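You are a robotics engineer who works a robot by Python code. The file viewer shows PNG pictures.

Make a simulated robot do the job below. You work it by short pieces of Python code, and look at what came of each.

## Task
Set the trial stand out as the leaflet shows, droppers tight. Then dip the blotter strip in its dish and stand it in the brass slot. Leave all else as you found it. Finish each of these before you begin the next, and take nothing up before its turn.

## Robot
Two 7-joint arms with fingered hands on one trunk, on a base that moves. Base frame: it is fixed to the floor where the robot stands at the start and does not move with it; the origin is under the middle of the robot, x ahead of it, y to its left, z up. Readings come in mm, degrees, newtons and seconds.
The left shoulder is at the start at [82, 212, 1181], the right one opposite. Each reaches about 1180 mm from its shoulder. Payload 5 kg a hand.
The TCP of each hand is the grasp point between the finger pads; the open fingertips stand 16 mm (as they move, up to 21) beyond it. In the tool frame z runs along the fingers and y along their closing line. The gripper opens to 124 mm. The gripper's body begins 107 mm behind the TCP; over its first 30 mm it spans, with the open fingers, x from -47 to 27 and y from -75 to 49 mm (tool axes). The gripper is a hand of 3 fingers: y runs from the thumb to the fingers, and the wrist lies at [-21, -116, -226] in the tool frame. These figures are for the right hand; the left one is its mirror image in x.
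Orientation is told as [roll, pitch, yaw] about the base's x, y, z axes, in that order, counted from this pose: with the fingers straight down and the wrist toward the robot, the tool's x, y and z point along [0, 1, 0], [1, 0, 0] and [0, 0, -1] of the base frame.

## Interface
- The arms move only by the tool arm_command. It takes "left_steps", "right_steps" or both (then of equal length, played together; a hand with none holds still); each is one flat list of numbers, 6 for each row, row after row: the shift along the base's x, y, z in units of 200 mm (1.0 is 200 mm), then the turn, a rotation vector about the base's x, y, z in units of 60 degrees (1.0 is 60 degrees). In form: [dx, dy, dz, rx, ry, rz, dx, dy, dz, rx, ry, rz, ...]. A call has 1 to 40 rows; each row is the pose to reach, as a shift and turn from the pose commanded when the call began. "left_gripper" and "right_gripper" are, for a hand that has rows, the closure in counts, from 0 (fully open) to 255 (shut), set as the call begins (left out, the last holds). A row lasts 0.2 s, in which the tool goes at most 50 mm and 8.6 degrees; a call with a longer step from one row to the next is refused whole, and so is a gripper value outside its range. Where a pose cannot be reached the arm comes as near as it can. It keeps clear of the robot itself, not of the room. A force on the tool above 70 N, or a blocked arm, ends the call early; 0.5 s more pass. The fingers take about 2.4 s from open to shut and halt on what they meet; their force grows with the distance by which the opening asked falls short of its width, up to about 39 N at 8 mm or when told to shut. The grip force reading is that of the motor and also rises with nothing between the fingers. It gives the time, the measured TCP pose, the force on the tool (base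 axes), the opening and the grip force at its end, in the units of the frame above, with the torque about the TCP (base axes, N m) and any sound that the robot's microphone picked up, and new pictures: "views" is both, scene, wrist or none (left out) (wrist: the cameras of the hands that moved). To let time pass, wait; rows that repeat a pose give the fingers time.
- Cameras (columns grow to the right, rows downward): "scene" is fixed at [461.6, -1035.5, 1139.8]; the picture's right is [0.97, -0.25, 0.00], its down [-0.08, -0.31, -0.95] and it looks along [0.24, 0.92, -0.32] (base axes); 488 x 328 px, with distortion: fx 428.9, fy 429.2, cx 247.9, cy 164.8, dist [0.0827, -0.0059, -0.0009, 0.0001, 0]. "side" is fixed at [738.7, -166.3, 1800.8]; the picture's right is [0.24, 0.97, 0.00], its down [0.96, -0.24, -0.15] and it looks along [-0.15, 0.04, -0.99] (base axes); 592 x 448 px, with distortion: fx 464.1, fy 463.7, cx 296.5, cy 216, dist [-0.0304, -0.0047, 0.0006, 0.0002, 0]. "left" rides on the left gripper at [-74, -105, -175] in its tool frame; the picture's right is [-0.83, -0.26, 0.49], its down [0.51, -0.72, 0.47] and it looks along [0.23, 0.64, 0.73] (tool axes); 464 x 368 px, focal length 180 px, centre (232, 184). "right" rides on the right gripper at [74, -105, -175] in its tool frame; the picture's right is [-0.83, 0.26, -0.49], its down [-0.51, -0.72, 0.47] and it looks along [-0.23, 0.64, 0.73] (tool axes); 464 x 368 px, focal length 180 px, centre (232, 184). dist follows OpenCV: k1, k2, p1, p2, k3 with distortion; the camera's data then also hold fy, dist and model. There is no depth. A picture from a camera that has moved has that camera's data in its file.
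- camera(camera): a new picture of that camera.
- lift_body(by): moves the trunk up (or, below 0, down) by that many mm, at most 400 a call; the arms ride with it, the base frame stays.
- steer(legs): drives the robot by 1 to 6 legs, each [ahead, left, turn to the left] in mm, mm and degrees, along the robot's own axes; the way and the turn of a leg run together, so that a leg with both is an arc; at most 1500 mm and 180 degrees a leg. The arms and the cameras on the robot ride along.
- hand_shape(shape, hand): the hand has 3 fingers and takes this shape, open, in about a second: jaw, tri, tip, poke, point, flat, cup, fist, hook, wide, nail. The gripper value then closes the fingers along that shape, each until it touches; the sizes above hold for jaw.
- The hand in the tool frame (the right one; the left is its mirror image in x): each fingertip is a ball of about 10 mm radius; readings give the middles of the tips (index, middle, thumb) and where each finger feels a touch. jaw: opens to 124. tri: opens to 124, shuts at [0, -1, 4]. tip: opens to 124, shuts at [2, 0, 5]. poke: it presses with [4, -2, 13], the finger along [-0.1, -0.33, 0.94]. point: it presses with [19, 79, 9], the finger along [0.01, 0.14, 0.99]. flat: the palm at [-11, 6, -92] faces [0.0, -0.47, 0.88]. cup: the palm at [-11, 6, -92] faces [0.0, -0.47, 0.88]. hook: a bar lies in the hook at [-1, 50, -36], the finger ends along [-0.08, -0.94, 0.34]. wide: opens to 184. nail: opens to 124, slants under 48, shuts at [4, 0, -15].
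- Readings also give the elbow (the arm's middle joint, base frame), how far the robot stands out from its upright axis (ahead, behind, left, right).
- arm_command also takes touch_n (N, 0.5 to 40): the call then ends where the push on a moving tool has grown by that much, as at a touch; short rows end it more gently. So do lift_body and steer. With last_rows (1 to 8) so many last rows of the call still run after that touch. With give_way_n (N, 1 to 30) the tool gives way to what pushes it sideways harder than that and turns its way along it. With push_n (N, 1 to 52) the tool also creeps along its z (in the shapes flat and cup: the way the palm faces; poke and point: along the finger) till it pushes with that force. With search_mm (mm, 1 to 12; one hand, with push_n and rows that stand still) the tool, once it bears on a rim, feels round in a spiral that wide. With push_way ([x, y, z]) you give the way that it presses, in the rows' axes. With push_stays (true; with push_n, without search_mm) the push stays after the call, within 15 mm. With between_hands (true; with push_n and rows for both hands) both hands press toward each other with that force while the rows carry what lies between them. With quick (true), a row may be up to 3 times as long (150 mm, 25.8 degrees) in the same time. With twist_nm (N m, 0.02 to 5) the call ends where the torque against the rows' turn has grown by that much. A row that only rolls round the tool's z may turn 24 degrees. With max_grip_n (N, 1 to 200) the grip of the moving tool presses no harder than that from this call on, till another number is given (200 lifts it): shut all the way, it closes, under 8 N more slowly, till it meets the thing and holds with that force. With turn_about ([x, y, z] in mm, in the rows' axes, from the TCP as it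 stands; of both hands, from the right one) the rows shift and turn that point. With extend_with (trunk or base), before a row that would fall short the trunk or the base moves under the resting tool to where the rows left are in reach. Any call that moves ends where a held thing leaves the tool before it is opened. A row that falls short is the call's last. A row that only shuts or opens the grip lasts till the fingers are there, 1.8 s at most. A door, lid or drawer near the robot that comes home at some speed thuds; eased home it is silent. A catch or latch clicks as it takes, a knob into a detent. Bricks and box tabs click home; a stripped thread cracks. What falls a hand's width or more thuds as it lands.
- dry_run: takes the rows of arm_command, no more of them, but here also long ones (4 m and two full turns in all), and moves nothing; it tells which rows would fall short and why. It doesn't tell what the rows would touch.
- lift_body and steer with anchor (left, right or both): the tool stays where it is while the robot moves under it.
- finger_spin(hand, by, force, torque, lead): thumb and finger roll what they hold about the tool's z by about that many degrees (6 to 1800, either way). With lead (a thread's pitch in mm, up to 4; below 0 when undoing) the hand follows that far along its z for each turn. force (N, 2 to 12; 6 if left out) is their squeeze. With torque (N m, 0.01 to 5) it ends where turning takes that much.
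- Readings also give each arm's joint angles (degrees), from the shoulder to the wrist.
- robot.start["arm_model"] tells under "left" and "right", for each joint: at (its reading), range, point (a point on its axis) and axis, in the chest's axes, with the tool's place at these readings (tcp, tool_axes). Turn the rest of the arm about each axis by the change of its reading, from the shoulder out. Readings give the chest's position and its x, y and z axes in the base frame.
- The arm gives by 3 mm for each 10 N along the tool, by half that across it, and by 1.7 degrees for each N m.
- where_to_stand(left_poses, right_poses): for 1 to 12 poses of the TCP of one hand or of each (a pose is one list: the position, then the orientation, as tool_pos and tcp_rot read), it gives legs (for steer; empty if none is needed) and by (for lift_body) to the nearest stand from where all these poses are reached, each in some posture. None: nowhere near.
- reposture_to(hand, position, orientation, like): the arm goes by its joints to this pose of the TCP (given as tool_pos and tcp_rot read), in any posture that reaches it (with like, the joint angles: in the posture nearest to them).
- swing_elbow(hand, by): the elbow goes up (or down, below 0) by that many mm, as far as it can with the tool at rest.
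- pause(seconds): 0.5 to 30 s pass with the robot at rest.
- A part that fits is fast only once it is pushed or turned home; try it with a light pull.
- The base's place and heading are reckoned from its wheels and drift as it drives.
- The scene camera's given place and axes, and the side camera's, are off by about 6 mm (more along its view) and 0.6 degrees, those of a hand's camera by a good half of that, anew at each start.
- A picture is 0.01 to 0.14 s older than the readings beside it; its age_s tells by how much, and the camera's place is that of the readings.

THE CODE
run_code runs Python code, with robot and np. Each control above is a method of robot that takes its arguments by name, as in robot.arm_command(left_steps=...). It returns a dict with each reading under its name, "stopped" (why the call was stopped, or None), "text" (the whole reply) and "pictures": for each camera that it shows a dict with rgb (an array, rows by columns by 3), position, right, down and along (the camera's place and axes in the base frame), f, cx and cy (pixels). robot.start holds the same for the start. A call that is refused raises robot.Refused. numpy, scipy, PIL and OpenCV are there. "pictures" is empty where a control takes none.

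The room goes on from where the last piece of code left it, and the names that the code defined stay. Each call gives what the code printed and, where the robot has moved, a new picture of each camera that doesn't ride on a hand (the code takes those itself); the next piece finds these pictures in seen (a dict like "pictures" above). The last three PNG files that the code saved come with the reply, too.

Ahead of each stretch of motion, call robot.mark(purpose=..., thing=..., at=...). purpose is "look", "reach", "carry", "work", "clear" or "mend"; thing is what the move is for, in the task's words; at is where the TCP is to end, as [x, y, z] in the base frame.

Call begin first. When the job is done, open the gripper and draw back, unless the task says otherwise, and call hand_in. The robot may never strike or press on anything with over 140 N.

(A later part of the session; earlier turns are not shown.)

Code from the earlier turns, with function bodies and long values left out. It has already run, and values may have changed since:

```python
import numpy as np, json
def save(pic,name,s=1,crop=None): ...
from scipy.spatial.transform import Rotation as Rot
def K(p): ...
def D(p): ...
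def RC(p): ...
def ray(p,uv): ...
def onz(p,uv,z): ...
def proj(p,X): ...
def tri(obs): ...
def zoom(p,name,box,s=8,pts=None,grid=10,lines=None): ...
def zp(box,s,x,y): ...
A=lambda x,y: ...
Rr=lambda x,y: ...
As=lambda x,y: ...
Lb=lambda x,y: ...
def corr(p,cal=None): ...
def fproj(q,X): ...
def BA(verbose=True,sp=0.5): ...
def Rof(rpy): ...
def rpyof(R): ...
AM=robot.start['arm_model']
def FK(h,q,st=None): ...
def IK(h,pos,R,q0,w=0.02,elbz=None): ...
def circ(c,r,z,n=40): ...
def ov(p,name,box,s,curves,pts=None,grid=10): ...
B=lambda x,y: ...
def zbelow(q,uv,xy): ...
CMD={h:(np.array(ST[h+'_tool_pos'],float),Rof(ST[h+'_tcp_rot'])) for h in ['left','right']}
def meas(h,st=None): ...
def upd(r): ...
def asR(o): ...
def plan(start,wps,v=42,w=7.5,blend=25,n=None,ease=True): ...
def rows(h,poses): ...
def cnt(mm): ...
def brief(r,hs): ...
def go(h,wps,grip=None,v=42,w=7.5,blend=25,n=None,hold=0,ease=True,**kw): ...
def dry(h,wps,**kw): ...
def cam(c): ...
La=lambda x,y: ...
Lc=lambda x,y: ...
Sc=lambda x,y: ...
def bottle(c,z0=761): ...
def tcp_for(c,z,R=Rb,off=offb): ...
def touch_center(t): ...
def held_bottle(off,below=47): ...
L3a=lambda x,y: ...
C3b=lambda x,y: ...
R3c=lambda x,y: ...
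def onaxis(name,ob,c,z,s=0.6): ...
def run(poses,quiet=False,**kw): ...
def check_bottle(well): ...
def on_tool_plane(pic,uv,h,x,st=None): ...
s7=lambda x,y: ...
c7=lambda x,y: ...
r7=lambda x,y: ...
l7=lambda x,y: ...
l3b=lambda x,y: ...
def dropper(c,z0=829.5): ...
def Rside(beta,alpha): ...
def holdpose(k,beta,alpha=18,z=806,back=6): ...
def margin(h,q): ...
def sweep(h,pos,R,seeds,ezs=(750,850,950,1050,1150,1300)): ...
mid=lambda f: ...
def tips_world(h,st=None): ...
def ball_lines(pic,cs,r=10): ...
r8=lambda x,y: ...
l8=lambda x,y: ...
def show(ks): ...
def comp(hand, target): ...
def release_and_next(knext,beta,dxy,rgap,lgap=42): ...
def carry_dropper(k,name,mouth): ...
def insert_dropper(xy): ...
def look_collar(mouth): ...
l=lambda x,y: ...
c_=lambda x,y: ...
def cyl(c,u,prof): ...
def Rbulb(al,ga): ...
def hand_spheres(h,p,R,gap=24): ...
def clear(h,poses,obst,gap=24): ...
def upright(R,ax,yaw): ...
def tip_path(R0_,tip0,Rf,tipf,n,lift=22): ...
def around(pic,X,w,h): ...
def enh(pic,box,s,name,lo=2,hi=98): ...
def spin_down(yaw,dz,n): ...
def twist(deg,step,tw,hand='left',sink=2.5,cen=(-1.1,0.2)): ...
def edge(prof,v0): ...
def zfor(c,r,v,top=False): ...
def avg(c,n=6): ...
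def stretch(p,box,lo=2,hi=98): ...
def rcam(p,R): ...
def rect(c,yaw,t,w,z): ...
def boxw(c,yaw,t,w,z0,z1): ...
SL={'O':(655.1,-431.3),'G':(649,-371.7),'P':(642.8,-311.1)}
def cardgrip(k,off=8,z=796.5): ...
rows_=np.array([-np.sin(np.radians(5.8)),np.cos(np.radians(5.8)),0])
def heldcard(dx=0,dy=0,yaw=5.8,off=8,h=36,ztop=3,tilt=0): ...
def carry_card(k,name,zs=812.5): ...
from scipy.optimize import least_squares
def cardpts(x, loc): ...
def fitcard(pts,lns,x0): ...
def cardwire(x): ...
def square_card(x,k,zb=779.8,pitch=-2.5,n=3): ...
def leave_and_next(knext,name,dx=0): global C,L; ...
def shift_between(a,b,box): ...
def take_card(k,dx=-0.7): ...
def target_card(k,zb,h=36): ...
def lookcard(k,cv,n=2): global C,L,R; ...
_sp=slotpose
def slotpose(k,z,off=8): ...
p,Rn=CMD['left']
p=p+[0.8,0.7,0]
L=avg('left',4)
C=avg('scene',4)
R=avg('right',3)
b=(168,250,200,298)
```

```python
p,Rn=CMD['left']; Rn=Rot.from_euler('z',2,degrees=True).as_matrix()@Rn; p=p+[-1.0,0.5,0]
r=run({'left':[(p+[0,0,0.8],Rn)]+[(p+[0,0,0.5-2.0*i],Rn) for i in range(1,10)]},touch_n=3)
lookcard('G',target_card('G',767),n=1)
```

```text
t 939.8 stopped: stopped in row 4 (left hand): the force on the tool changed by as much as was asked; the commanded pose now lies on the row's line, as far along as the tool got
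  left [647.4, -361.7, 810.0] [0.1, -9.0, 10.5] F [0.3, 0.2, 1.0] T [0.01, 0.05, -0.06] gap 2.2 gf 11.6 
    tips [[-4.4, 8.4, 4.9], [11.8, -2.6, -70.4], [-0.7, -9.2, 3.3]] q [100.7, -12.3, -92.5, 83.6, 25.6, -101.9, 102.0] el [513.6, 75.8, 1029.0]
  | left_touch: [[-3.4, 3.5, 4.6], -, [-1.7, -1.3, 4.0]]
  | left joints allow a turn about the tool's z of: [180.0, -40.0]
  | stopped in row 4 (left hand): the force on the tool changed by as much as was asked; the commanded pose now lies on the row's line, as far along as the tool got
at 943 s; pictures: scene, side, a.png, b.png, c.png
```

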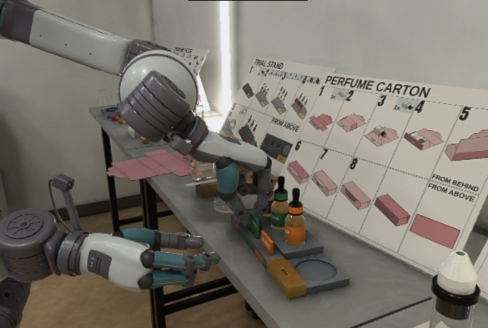

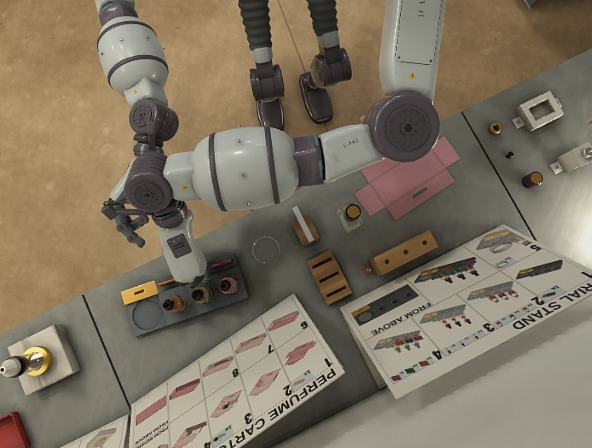

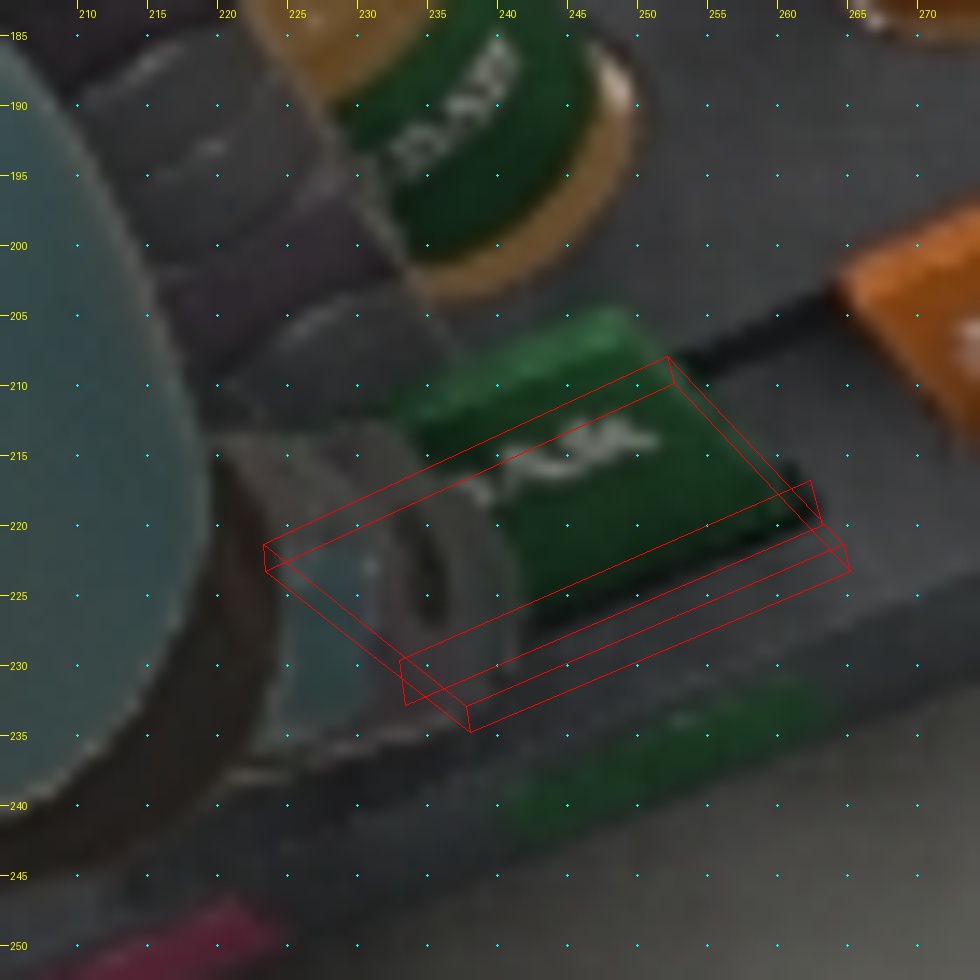

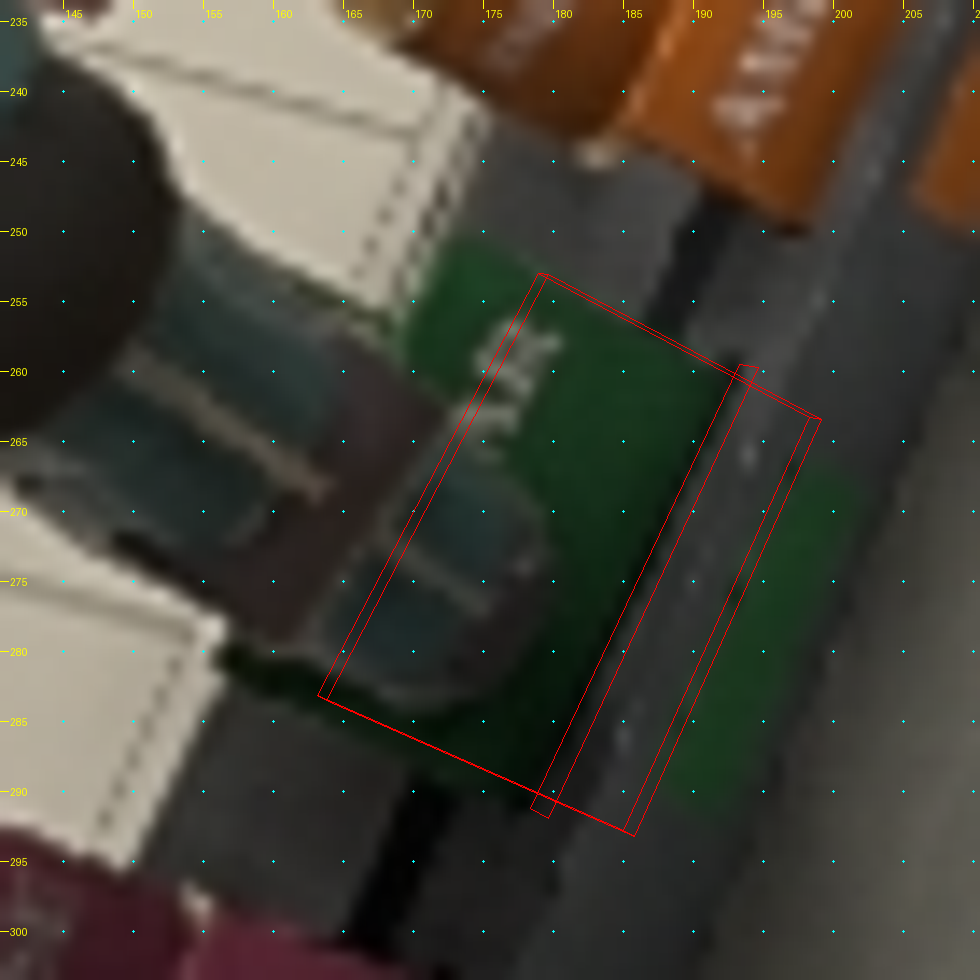

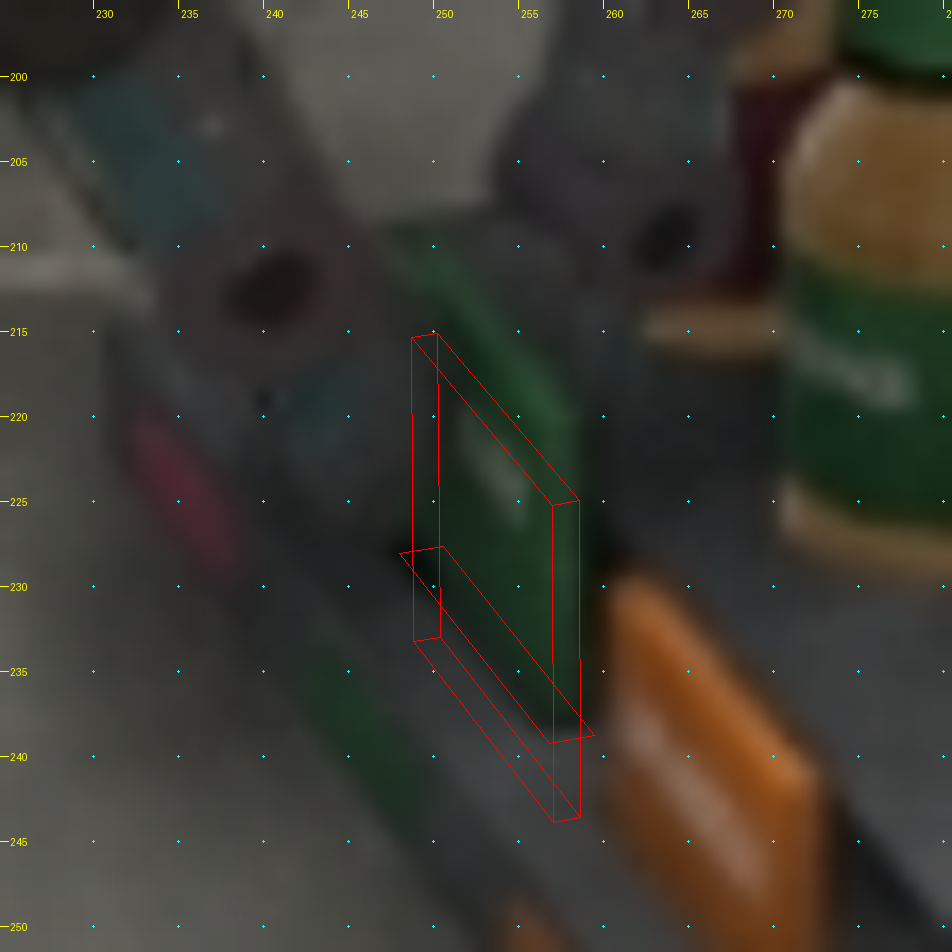

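```python
p,Rn=CMD['left']; p=p+[-1.1,-0.3,0]
r=run({'left':[(p+[0,0,0.8],Rn)]+[(p+[0,0,0.5-2.0*i],Rn) for i in range(1,10)]},touch_n=3)
lookcard('G',[],n=1)
```

```text
t 949.3 stopped: stopped in row 10 (left hand): the force on the tool changed by as much as was asked; the commanded pose now lies on the row's line, as far along as the tool got
  left [646.8, -362.1, 797.4] [0.1, -9.0, 10.5] F [0.1, 0.4, 0.8] T [-0.01, -0.03, 0.02] gap 3.5 gf 12.0 
    tips [[-3.8, 10.5, 3.2], [11.8, -2.6, -70.4], [-0.7, -9.2, 3.3]] q [99.7, -12.3, -92.9, 83.2, 24.7, -101.4, 102.2] el [509.5, 74.2, 1020.3]
  | left_touch: [[-3.0, 2.8, 4.7], -, [-1.7, -1.8, 4.1]]
  | left joints allow a turn about the tool's z of: [180.0, -40.0]
  | stopped in row 10 (left hand): the force on the tool changed by as much as was asked; the commanded pose now lies on the row's line, as far along as the tool got
at 952 s; pictures: scene, side, a.png, b.png, c.png
```

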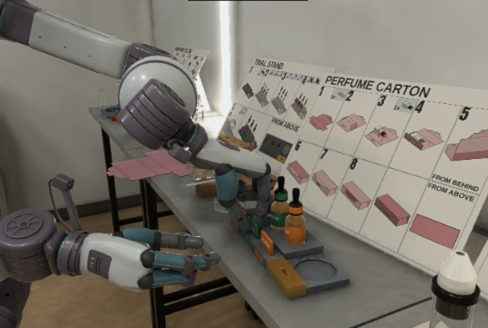

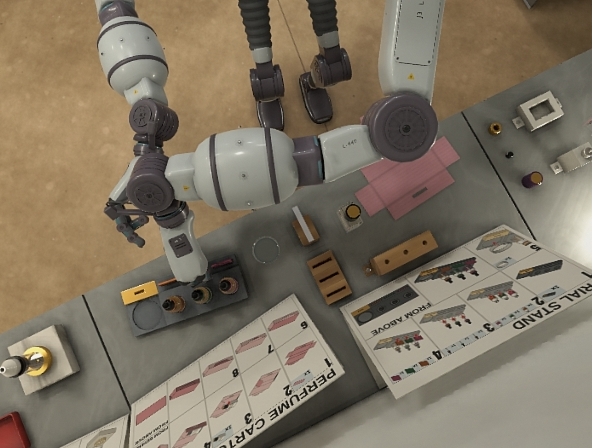

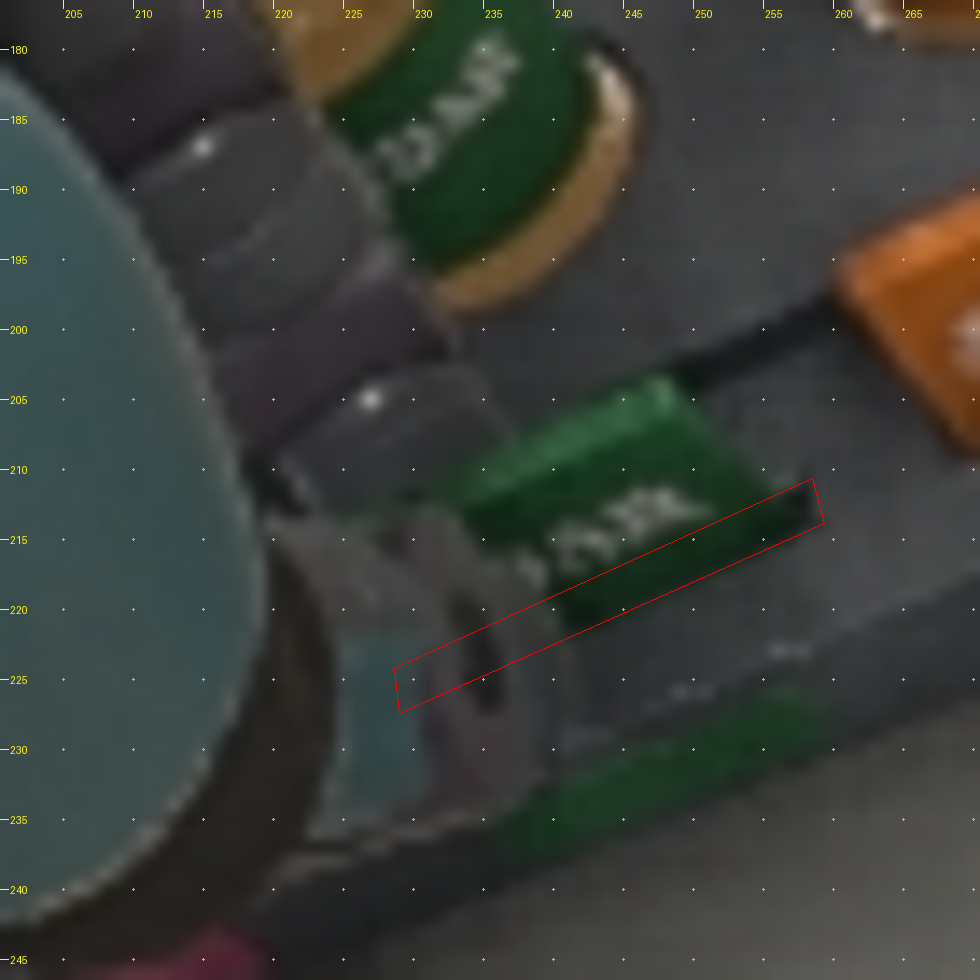

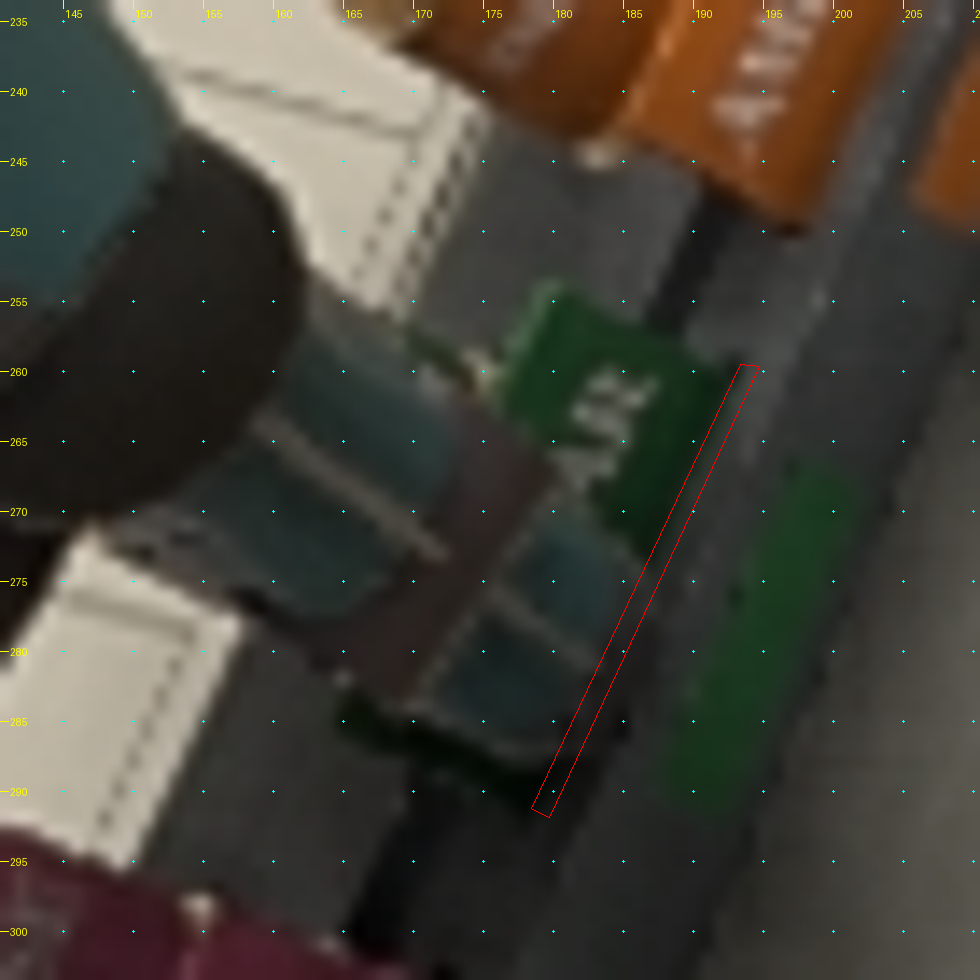

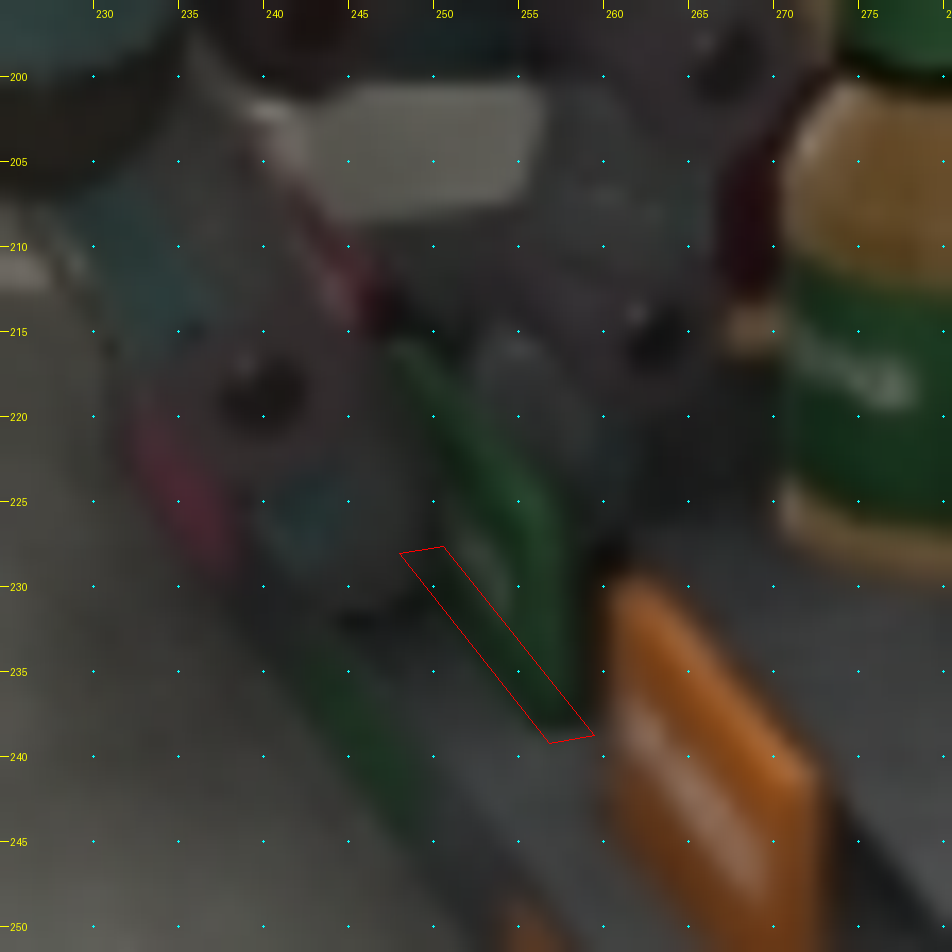

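```python
S=avg('side',4); C=avg('scene',4)
b=(243,228,289,272); zoom(stretch(S,b),'a.png',b,20,grid=5)
b=(118,280,178,340); zoom(stretch(S,b,1,80),'b.png',b,16,grid=5)
b=(275,240,355,300); zoom(stretch(C,b),'c.png',b,13,grid=5)
```

```text
at 962 s; pictures: a.png, b.png, c.png
```

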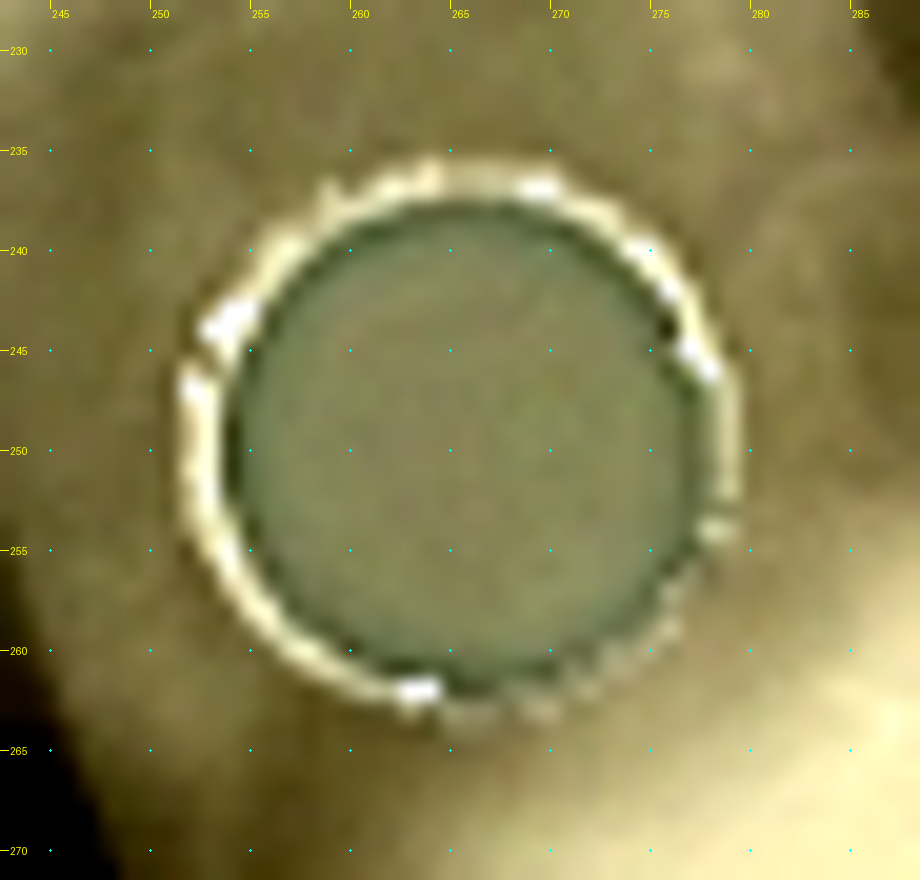

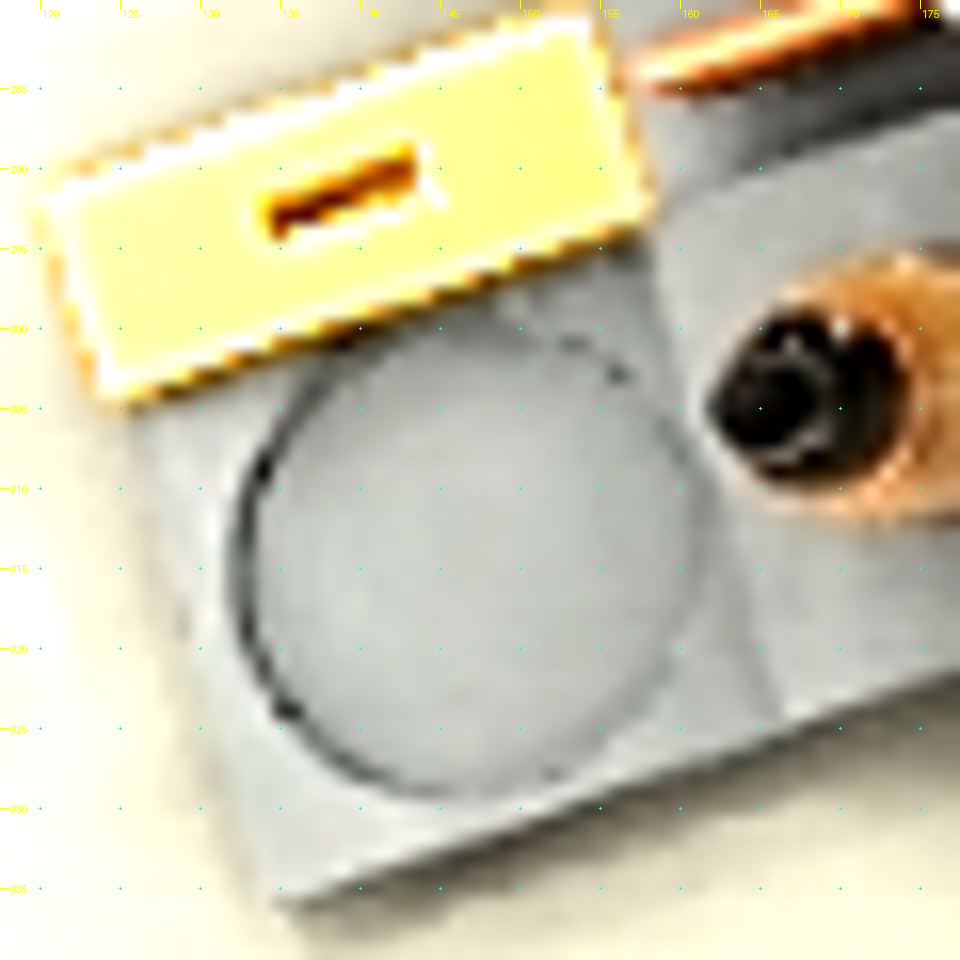

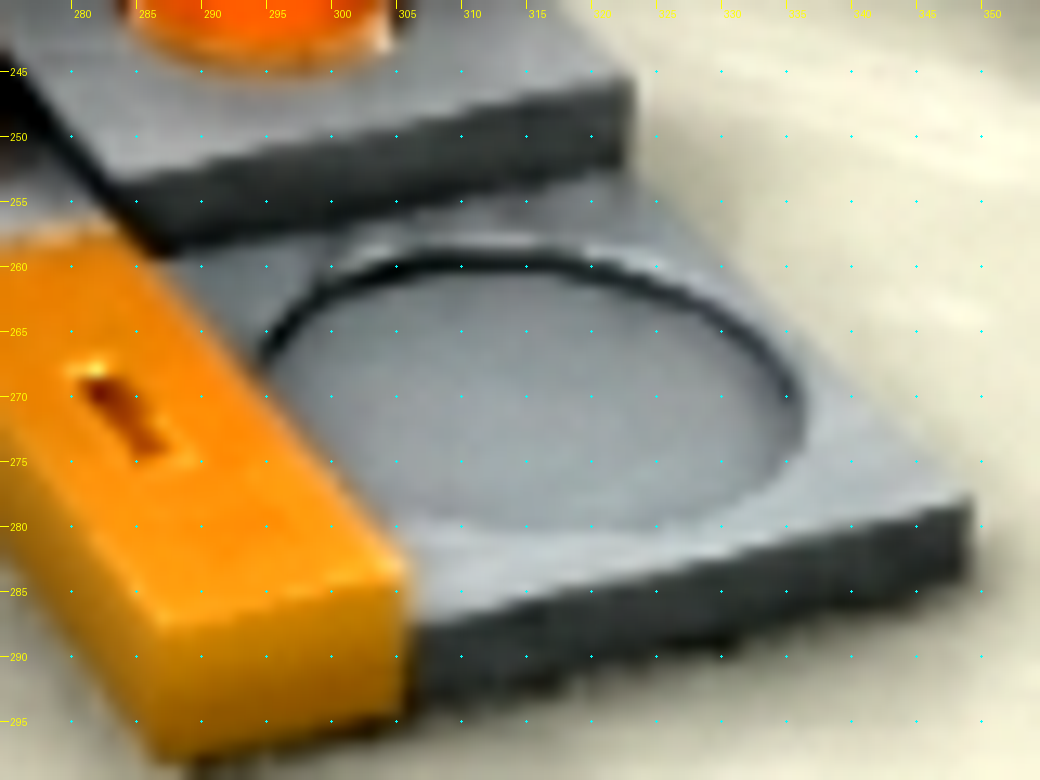

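```python
cS,cC=corr(S),corr(C)
def fitcirc(obs,x0,fixz=None):
    def res(x):
        o=[]
        for q,uv in obs:
            P=proj(q,circ(x[:2],x[2],x[3] if fixz is None else fixz,720)); o.append(np.min(np.linalg.norm(P-np.array(uv),axis=1)))
        return np.array(o)
    s=least_squares(res,x0,diff_step=1e-4); return s.x.round(1),s.fun.round(1)
sp=lambda px,py:(118+px/16-.5,280+py/16-.5); cp=lambda px,py:(275+px/13-.5,240+py/13-.5)
obs=[(cS,sp(*a)) for a in [(228,560),(252,460),(275,712),(370,785),(470,800),(600,757),(698,600),(705,520),(620,375),(560,342)]]+[(cC,cp(*a)) for a in [(490,247),(390,256),(300,303),(640,270),(770,340),(809,415),(770,485),(680,522),(560,533),(450,522)]]
print('recess',fitcirc(obs,[715,-496,33,771]))
for nm,a,b in [('lowc',(283,905),(972,500)),('topc',(782,718),(635,80)),('brass br',(112,408),(405,570)),('brass bl',(655,215),(122,235))]:
    print(nm,tri([(cS,sp(*a)),(cC,cp(*b))]))
print('block foot',onz(cC,cp(628,168),771),onz(cC,cp(160,258),771))
# heights
def dz(uv1,uv2,X): 
    a=proj(cC,np.array([X,X+[0,0,-10]])); return (uv2[1]-uv1[1])/(a[1,1]-a[0,1])*10
print('block h',dz(cp(635,80),cp(628,168),np.array([745,-454,783.])),'plat h',dz(cp(972,500),cp(965,580),np.array([755,-532,771.])),'brass over plat',dz(cp(405,570),cp(408,625),np.array([682,-540,778.])),'recess',dz(cp(490,247),cp(490,270),np.array([720,-463,771.])))
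dp=lambda px,py:(243+px/20-.5,228+py/20-.5)
print('dish',fitcirc([(cS,dp(*a)) for a in [(182,450),(460,158),(740,440),(460,725),(262,645),(660,245),(262,250)]],[640,-220,30,0],fixz=772))
C0=None
```

```text
recess (array([ 714.4, -497.5,   32.1,  770.5]), array([0.3, 0.5, 0.1, 0.1, 0.2, 0.2, 0.2, 0.5, 0.2, 0.1, 0.4, 0.2, 0.5,
       0.4, 0.1, 0.4, 0.1, 0.4, 0.6, 0.3]))
lowc (array([ 753.79776366, -531.42272046,  769.73228682]), [0.6, 0.6])
topc (array([ 745.60762367, -455.91723634,  784.05534796]), [0.7, 0.7])
brass br (array([ 682.17097005, -538.29591049,  777.38572239]), [0.3, 0.3])
brass bl (array([ 675.27444231, -461.36025877,  776.03832913]), [0.6, 0.6])
block foot [ 746.32030373 -455.18759367  771.        ] [ 681.51462178 -459.93578225  771.        ]
block h 12.589742115479737 plat h 10.581798092650555 brass over plat 7.01518036700556 recess 3.2676184140008924
dish (array([ 638.5, -211. ,   31.3,    0. ]), array([0.1, 0.2, 0.1, 0.1, 0.1, 0.1, 0.1]))
at 962 s; pictures: none, as the robot has not moved
```

```python
C0=dict(robot.start['pictures']['scene']); C0['cam']='scene'
b=(208,188,248,218); zoom(stretch(C0,b),'a.png',b,26,grid=5)
D=(638.5,-211)
q=stretch(C0,b); ov(q,'b.png',b,26,[circ(D,30,760),circ(D,30,776)],grid=5)
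L=avg('left',3); R=avg('right',3)
print(proj(corr(L),np.r_[D,768]),proj(corr(R),np.r_[D,768]))
zoom(L,'c.png',(0,184,232,368),4,grid=20)
```

```text
Traceback (most recent call last):
  File "code124", line 5, in <module>
    q=stretch(C0,b); ov(q,'b.png',b,26,[circ(D,30,760),circ(D,30,776)],grid=5)
                     ~~^^^^^^^^^^^^^^^^^^^^^^^^^^^^^^^^^^^^^^^^^^^^^^^^^^^^^^^
  File "code8", line 5, in ov
    q=corr(p); zoom(p,name,box,s,lines=[proj(q,c) for c in curves],pts=None if pts is None else proj(q,pts),grid=grid)
                                        ~~~~^^^^^
  File "code3", line 17, in proj
    return cv2.projectPoints(c,np.zeros(3),np.zeros(3),K(p),D(p))[0].reshape(-1,2)
                                                            ~^^^
TypeError: 'tuple' object is not callable
at 962 s; pictures: a.png
```

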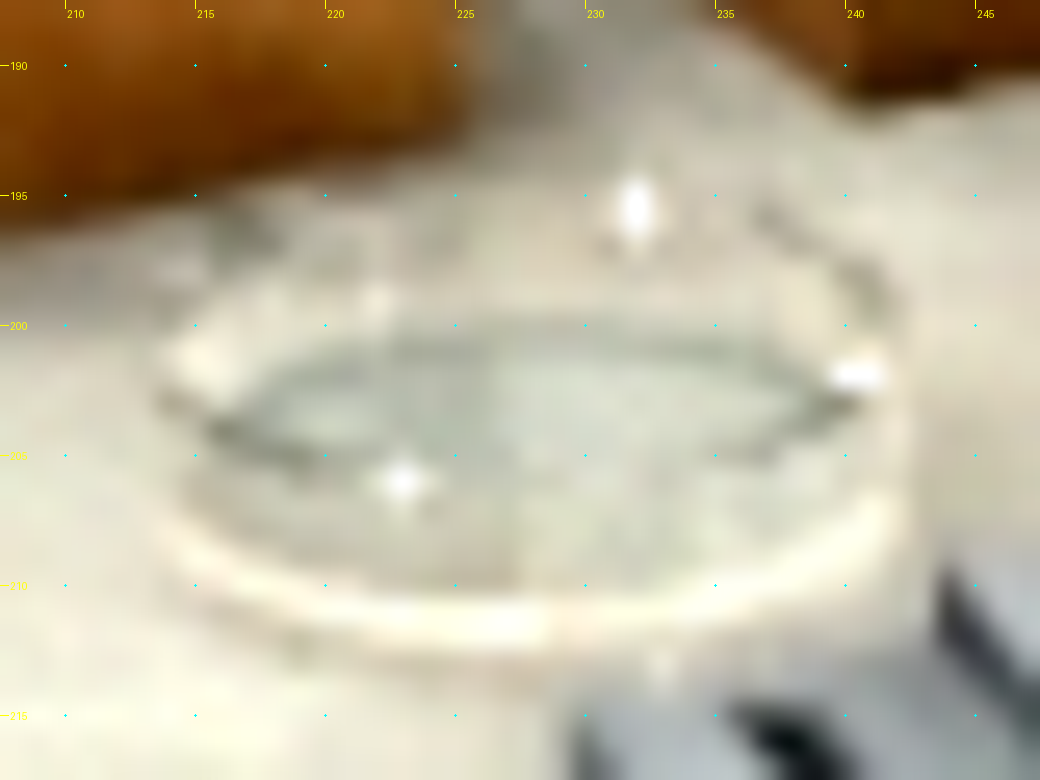

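```python
def D(p): return np.array(p.get('dist',np.zeros(5)),float)
DI=np.array([638.5,-211.])
b=(208,188,248,218); q=stretch(C0,b); ov(q,'b.png',b,26,[circ(DI,30,760),circ(DI,30,775),circ(DI,28,765)],grid=5)
L=avg('left',3); R=avg('right',3)
print(proj(corr(L),np.r_[DI,768]),proj(corr(R),np.r_[DI,768]))
zoom(L,'c.png',(0,184,232,368),4,grid=20)
b=(243,228,289,272); ov(stretch(S,b),'a.png',b,18,[circ(DI,30,760),circ(DI,30,775)],grid=5)
```

```text
[[159.72222227 259.92038995]] [[116.98112524 441.80715926]]
at 970 s; pictures: b.png, c.png, a.png
```

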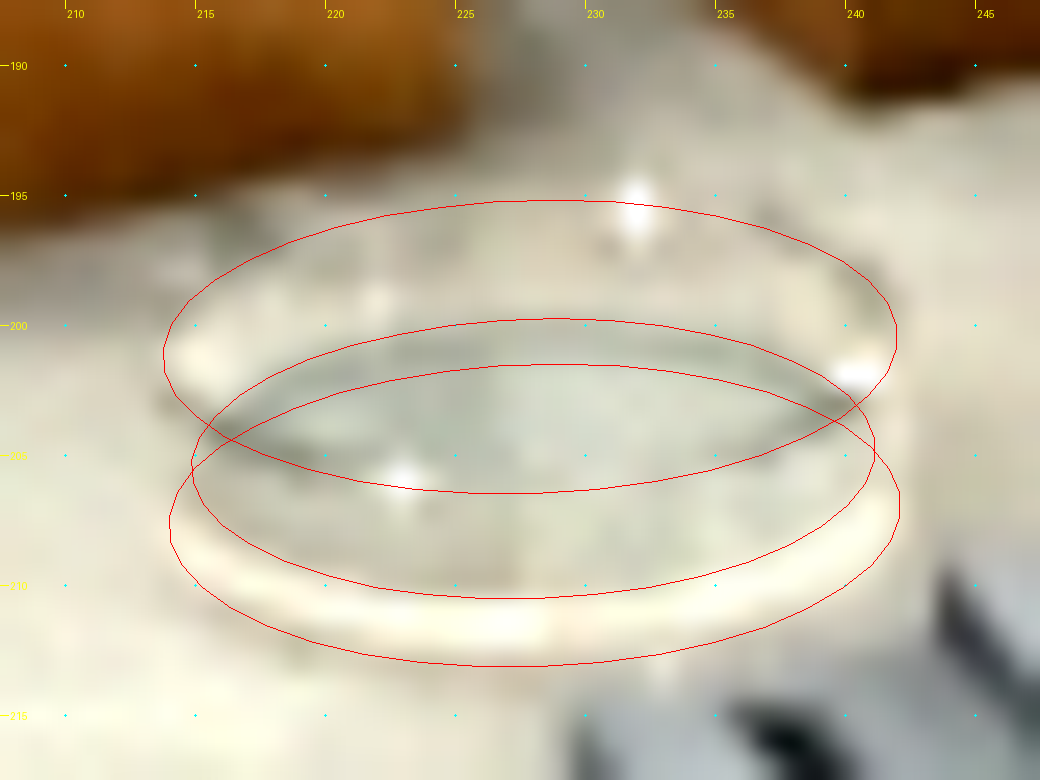

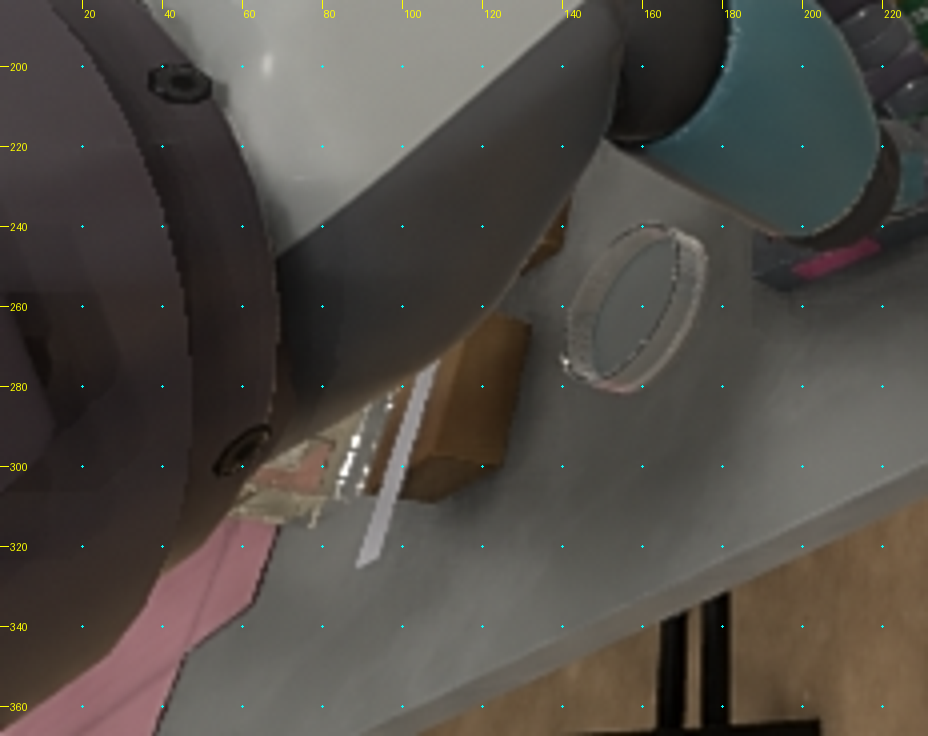

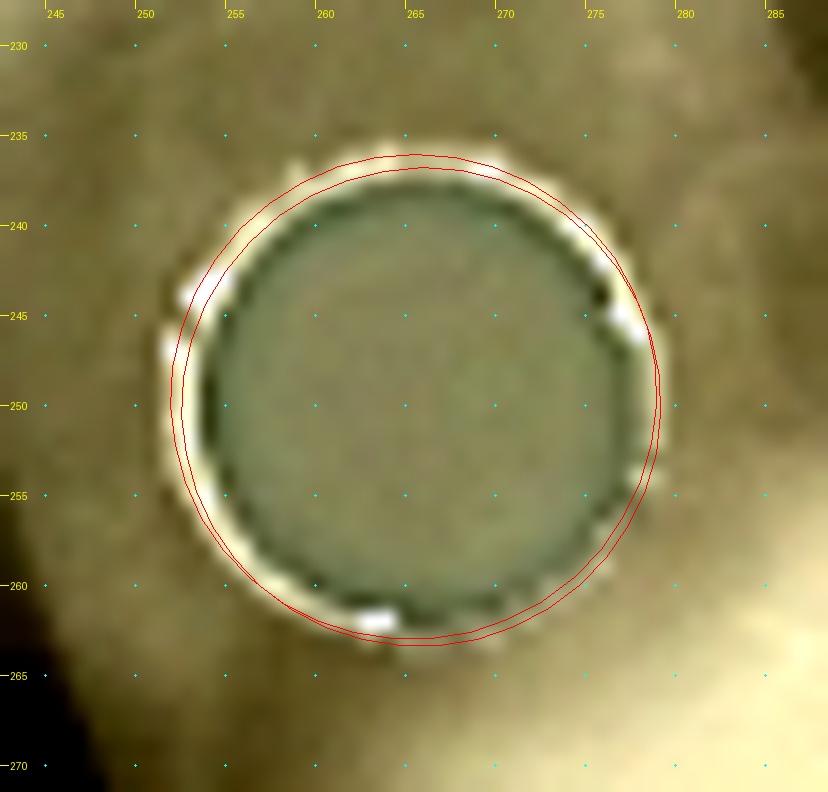

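```python
for j in robot.start['arm_model']['right']['joints'] if 'joints' in robot.start['arm_model']['right'] else []: print(j['range'])
RE=np.array([714.4,-497.5])
p,Rn=CMD['left']
plA=[(p+[0,0,0.3],Rn),(p+[0,0,6],Rn),(p+[0,0,24],Rn)]
plB=plan(plA[-1],[(p+[-20,15,55],Rn),([580,-200,930],Rof([0,-9,5])),([520,60,960],Rof([0,-10,0])),([490,190,950],Rof([0,-10,0]))],v=46,blend=30)
print(len(plB),robot.dry_run(left_steps=rows('left',plA+plB))['text'].split('\n')[0])
Rdi=Rof([0,0,58])
for nm,wl in [('a',[([560,-400,880],Rof([20,-60,20])),([600,-280,880],Rof([0,-25,45])),([638.5,-211,850],Rdi),([638.5,-211,805],Rdi)]),
              ('b',[([590,-300,890],Rof([0,-40,40])),([638.5,-211,850],Rdi),([638.5,-211,805],Rdi)])]:
    pr=plan(CMD['right'],wl,w=8.2); print(nm,len(pr)); print(robot.dry_run(right_steps=rows('right',pr))['text'])
```

```text
16 left hand would fall short: row 14, 15, 16, 17, 18, 19 (row 14: joint 4 at its end (1 is at the shoulder); short by 17.0 mm and 0.0 degrees; the last pose is in reach with the trunk moved by 150.0 mm; with extend_with the robot looks for a place from which the rows are in reach)
a 23
right hand would fall short: row 14, 15, 16, 17, 18, 19, 20, 21, 22, 23 (row 14: the arm would meet the other arm; short by 25.0 mm and 8.0 degrees; the last pose is in reach with the trunk moved by -100.0 mm; with extend_with the robot looks for a place from which the rows are in reach)
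right fingertips at the last pose, as now bent (base frame): [[652.0, -186.0, 801.0], [647.0, -220.0, 864.0], [623.0, -236.0, 803.0]]
b 22
right hand would fall short: row 10, 11, 12, 13, 14, 15, 16, 17, 18, 19, 20, 21, 22 (row 10: the arm would meet the other arm; short by 7.0 mm and 5.0 degrees; the last pose is in reach with the trunk moved by -100.0 mm; with extend_with the robot looks for a place from which the rows are in reach)
right fingertips at the last pose, as now bent (base frame): [[652.0, -186.0, 801.0], [647.0, -220.0, 864.0], [623.0, -236.0, 803.0]]
at 975 s; pictures: scene, side
```

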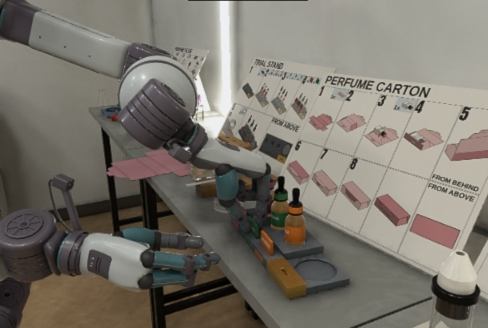

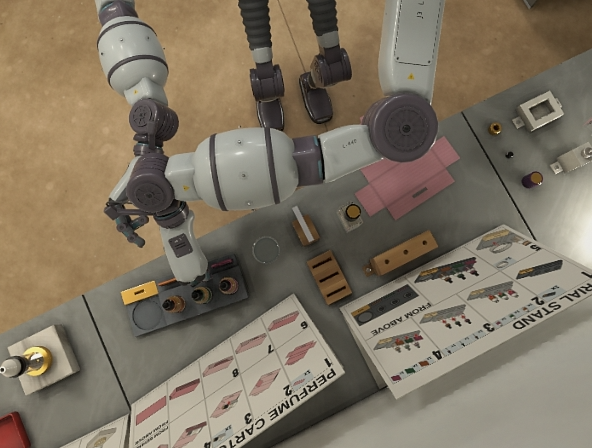

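```python
print(AM['right']['range'])
def sols(h,pos,R,n=14,seed=0):
    rg=np.random.default_rng(seed); lo,hi=np.array(AM[h]['range']).T; out=[]
    for i in range(n):
        q0=lo+(hi-lo)*rg.uniform(.1,.9,7); q,e,el=IK(h,np.array(pos,float),R,q0,w=0.002)
        if e<1: out.append((round(float(np.min(np.minimum(q-lo,hi-q))),0),q.round().astype(int).tolist(),el.round().astype(int).tolist()))
    return sorted(out,reverse=True)
for nm,pos,o in [('dish',(638.5,-211,777),(0,0,58)),('dish20',(638.5,-211,777),(0,0,25)),('recess',(714,-497,784),(0,0,58)),('strip',(568,-123,787),(0,-65,12)),('dip',(714,-497,845),(0,-5,5)),('slot',(662,-502,841),(0,-5,0))]:
    print(nm); [print('  ',s) for s in sols('right',pos,Rof(o))[:5]]
```

```text
[[-66.0, 170.0], [-23.0, 147.0], [-147.0, 147.0], [2.0, 144.0], [-164.0, 164.0], [-115.0, 115.0], [-172.0, 172.0]]
dish
   (29.0, [70, 60, -51, 115, 75, -56, -15], [262, -613, 998])
   (29.0, [50, 43, -20, 115, 65, -78, -23], [231, -528, 860])
   (29.0, [48, 36, -14, 115, 62, -84, -27], [226, -489, 824])
   (22.0, [46, 27, -6, 115, -124, 93, 148], [225, -429, 785])
   (16.0, [49, 42, -19, 115, -115, 79, 156], [230, -521, 853])
dish20
   (21.0, [111, 65, -104, 123, 44, -46, 52], [310, -631, 1139])
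   (21.0, [106, 65, -99, 123, -136, 47, -130], [304, -632, 1125])
   (21.0, [84, 65, -72, 123, -135, 55, -140], [276, -629, 1055])
   (21.0, [68, 61, -53, 123, 45, -61, 33], [254, -616, 996])
   (21.0, [67, 60, -52, 123, -135, 61, -147], [253, -614, 992])
recess
   (54.0, [99, 73, -83, 84, -62, 53, 118], [246, -658, 1126])
   (51.0, [86, 71, -66, 84, -68, 57, 121], [239, -655, 1094])
   (34.0, [55, 53, -11, 84, 85, -81, -55], [234, -591, 938])
   (32.0, [55, 51, -8, 84, -98, 83, 124], [237, -580, 923])
   (31.0, [55, 50, -7, 84, -98, 84, 124], [238, -577, 920])
strip
   (17.0, [83, 55, -115, 127, 108, 85, -63], [309, -585, 991])
   (17.0, [48, 57, -75, 127, -79, -65, 112], [178, -592, 912])
   (17.0, [6, 21, -16, 127, -104, -14, 114], [-79, -378, 767])
   (17.0, [3, 8, -7, 127, -10, 4, 14], [-110, -278, 753])
   (17.0, [2, 5, -5, 127, -49, 6, 52], [-115, -249, 751])
dip
   (37.0, [62, 78, -39, 107, 61, -46, 26], [165, -676, 1101])
   (37.0, [41, 52, 3, 107, 51, -71, 7], [169, -591, 908])
   (25.0, [48, 28, 20, 107, 36, -90, -12], [234, -445, 798])
   (24.0, [103, 82, -86, 107, -118, 39, -148], [177, -681, 1159])
   (21.0, [77, 81, -58, 107, -118, 43, -151], [170, -680, 1129])
slot
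   (30.0, [102, 88, -88, 114, 54, -40, 44], [133, -689, 1172])
   (30.0, [97, 88, -83, 114, -126, 41, -137], [132, -689, 1170])
   (30.0, [65, 87, -49, 114, -126, 42, -138], [129, -688, 1158])
   (30.0, [55, 86, -39, 114, 54, -43, 41], [127, -688, 1152])
   (30.0, [55, 86, -39, 114, -126, 43, -139], [127, -688, 1152])
at 975 s; pictures: none, as the robot has not moved
```

```python
plB=plan(plA[-1],[(p+[-20,15,55],Rn),([600,-200,935],Rof([0,-9,5])),([610,60,950],Rof([0,-10,0])),([620,200,945],Rof([0,-10,0]))],v=46,blend=30)
Rdi=Rof([0,0,58]); cands={}
for nm,wl in [('a',[([560,-420,870],Rof([25,-62,0])),([590,-310,880],Rof([0,-35,35])),([638.5,-211,850],Rdi),([638.5,-211,805],Rdi)]),
              ('b',[([585,-340,880],Rof([0,-50,25])),([638.5,-215,850],Rdi),([638.5,-211,805],Rdi)]),
              ('c',[([565,-400,865],Rof([0,-68,15])),([638.5,-225,860],Rof([0,-5,55])),([638.5,-211,805],Rdi)])]:
    pr=plan(CMD['right'],wl,w=8.2); n=max(len(pr),len(plB))+3
    A=plA+plB+[plB[-1]]*(n-3-len(plB)); B=[CMD['right']]*3+pr+[pr[-1]]*(n-3-len(pr))
    cl=min(min(np.linalg.norm(c1-c2)-r1-r2 for c1,r1 in hand_spheres('left',a,Ra,14) for c2,r2 in hand_spheres('right',b,Rb_,76)) for (a,Ra),(b,Rb_) in zip(A,B))
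    print(nm,len(pr),int(cl)); print(robot.dry_run(left_steps=rows('left',A),right_steps=rows('right',B))['text'].split('\n')[0]); cands[nm]=pr
```

```text
a 23 62
every row is in reach
b 23 62
every row is in reach
c 24 62
every row is in reach
at 981 s; pictures: scene, side
```

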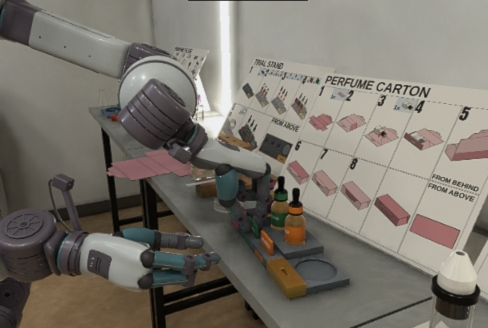

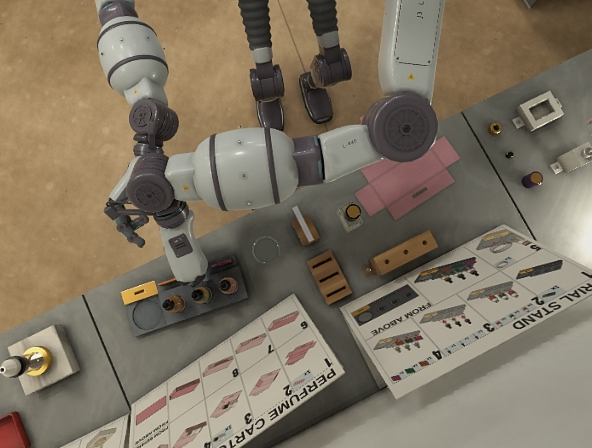

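```python
e0=onz(cS,(90,292),760); e1=onz(cS,(250,218),760); print(e0,e1)
cL=corr(L); e2=onz(cL,(90,367),760); e3=onz(cL,(232,300),760); print(e2,e3)
E0,E1=e2[:2],e3[:2]; ed=(E1-E0)/np.linalg.norm(E1-E0); en=np.array([-ed[1],ed[0]]); en*=np.sign(en[0]); print(en,[(np.array(x[:2])-E0)@en for x in (e0,e1)])
def table_d(c):
    s=(c[:2]-E0)@en; dzv=max(c[2]-760,735-c[2],0); return np.hypot(max(-s,0),dzv)
OB=[]
for c in [(707.6,-424),(702,-364.5),(696.8,-304.5)]:
    OB+=[(np.r_[c,z],r_) for z,r_ in [(790,17),(805,17),(818,17),(842,13),(858,7),(872,7)]]
for k in 'OGP': OB+=[(np.r_[np.array(SL[k])+rows_[:2]*s,798],5) for s in (-17,-6,6,17)]
OB+=[(np.array([614,-15,z]),r_) for z,r_ in [(790,32),(815,30),(850,16)]]
def room_clear(h,poses,gap):
    out=[]
    for p_,R_ in poses:
        sp_=hand_spheres(h,p_,R_,gap)
        out.append((int(min(np.linalg.norm(c-o)-r1-r2 for c,r1 in sp_ for o,r2 in OB)),int(min(table_d(c)-r1 for c,r1 in sp_))))
    return out
for nm in 'ab': print(nm,room_clear('right',cands[nm],76))
print(room_clear('left',plB,14))
```

```text
[ 634.83806925 -614.82007076  760.        ] [ 558.59009258 -229.15300052  760.        ]
[ 519.33880633 -108.21087443  760.        ] [ 568.17723097 -340.07395028  760.        ]
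[0.97852839 0.2061121 ] [np.float64(8.601023396158062), np.float64(13.480862531039492)]
a [(86, 45), (83, 46), (81, 47), (81, 49), (83, 51), (86, 53), (91, 55), (97, 57), (102, 60), (102, 63), (101, 67), (99, 68), (89, 69), (80, 71), (67, 75), (62, 78), (62, 77), (64, 76), (56, 76), (53, 76), (49, 67), (38, 44), (35, 30)]
b [(84, 44), (77, 44), (72, 43), (70, 43), (70, 44), (72, 45), (75, 46), (80, 47), (84, 50), (79, 53), (78, 57), (80, 62), (76, 68), (66, 70), (56, 69), (54, 70), (59, 70), (55, 71), (51, 73), (50, 74), (46, 67), (37, 43), (35, 30)]
[(22, 61), (35, 83), (45, 104), (72, 125), (107, 146), (142, 158), (125, 161), (94, 164), (72, 166), (65, 168), (77, 171), (101, 172), (131, 171), (166, 169), (192, 168), (205, 168)]
at 981 s; pictures: none, as the robot has not moved
```

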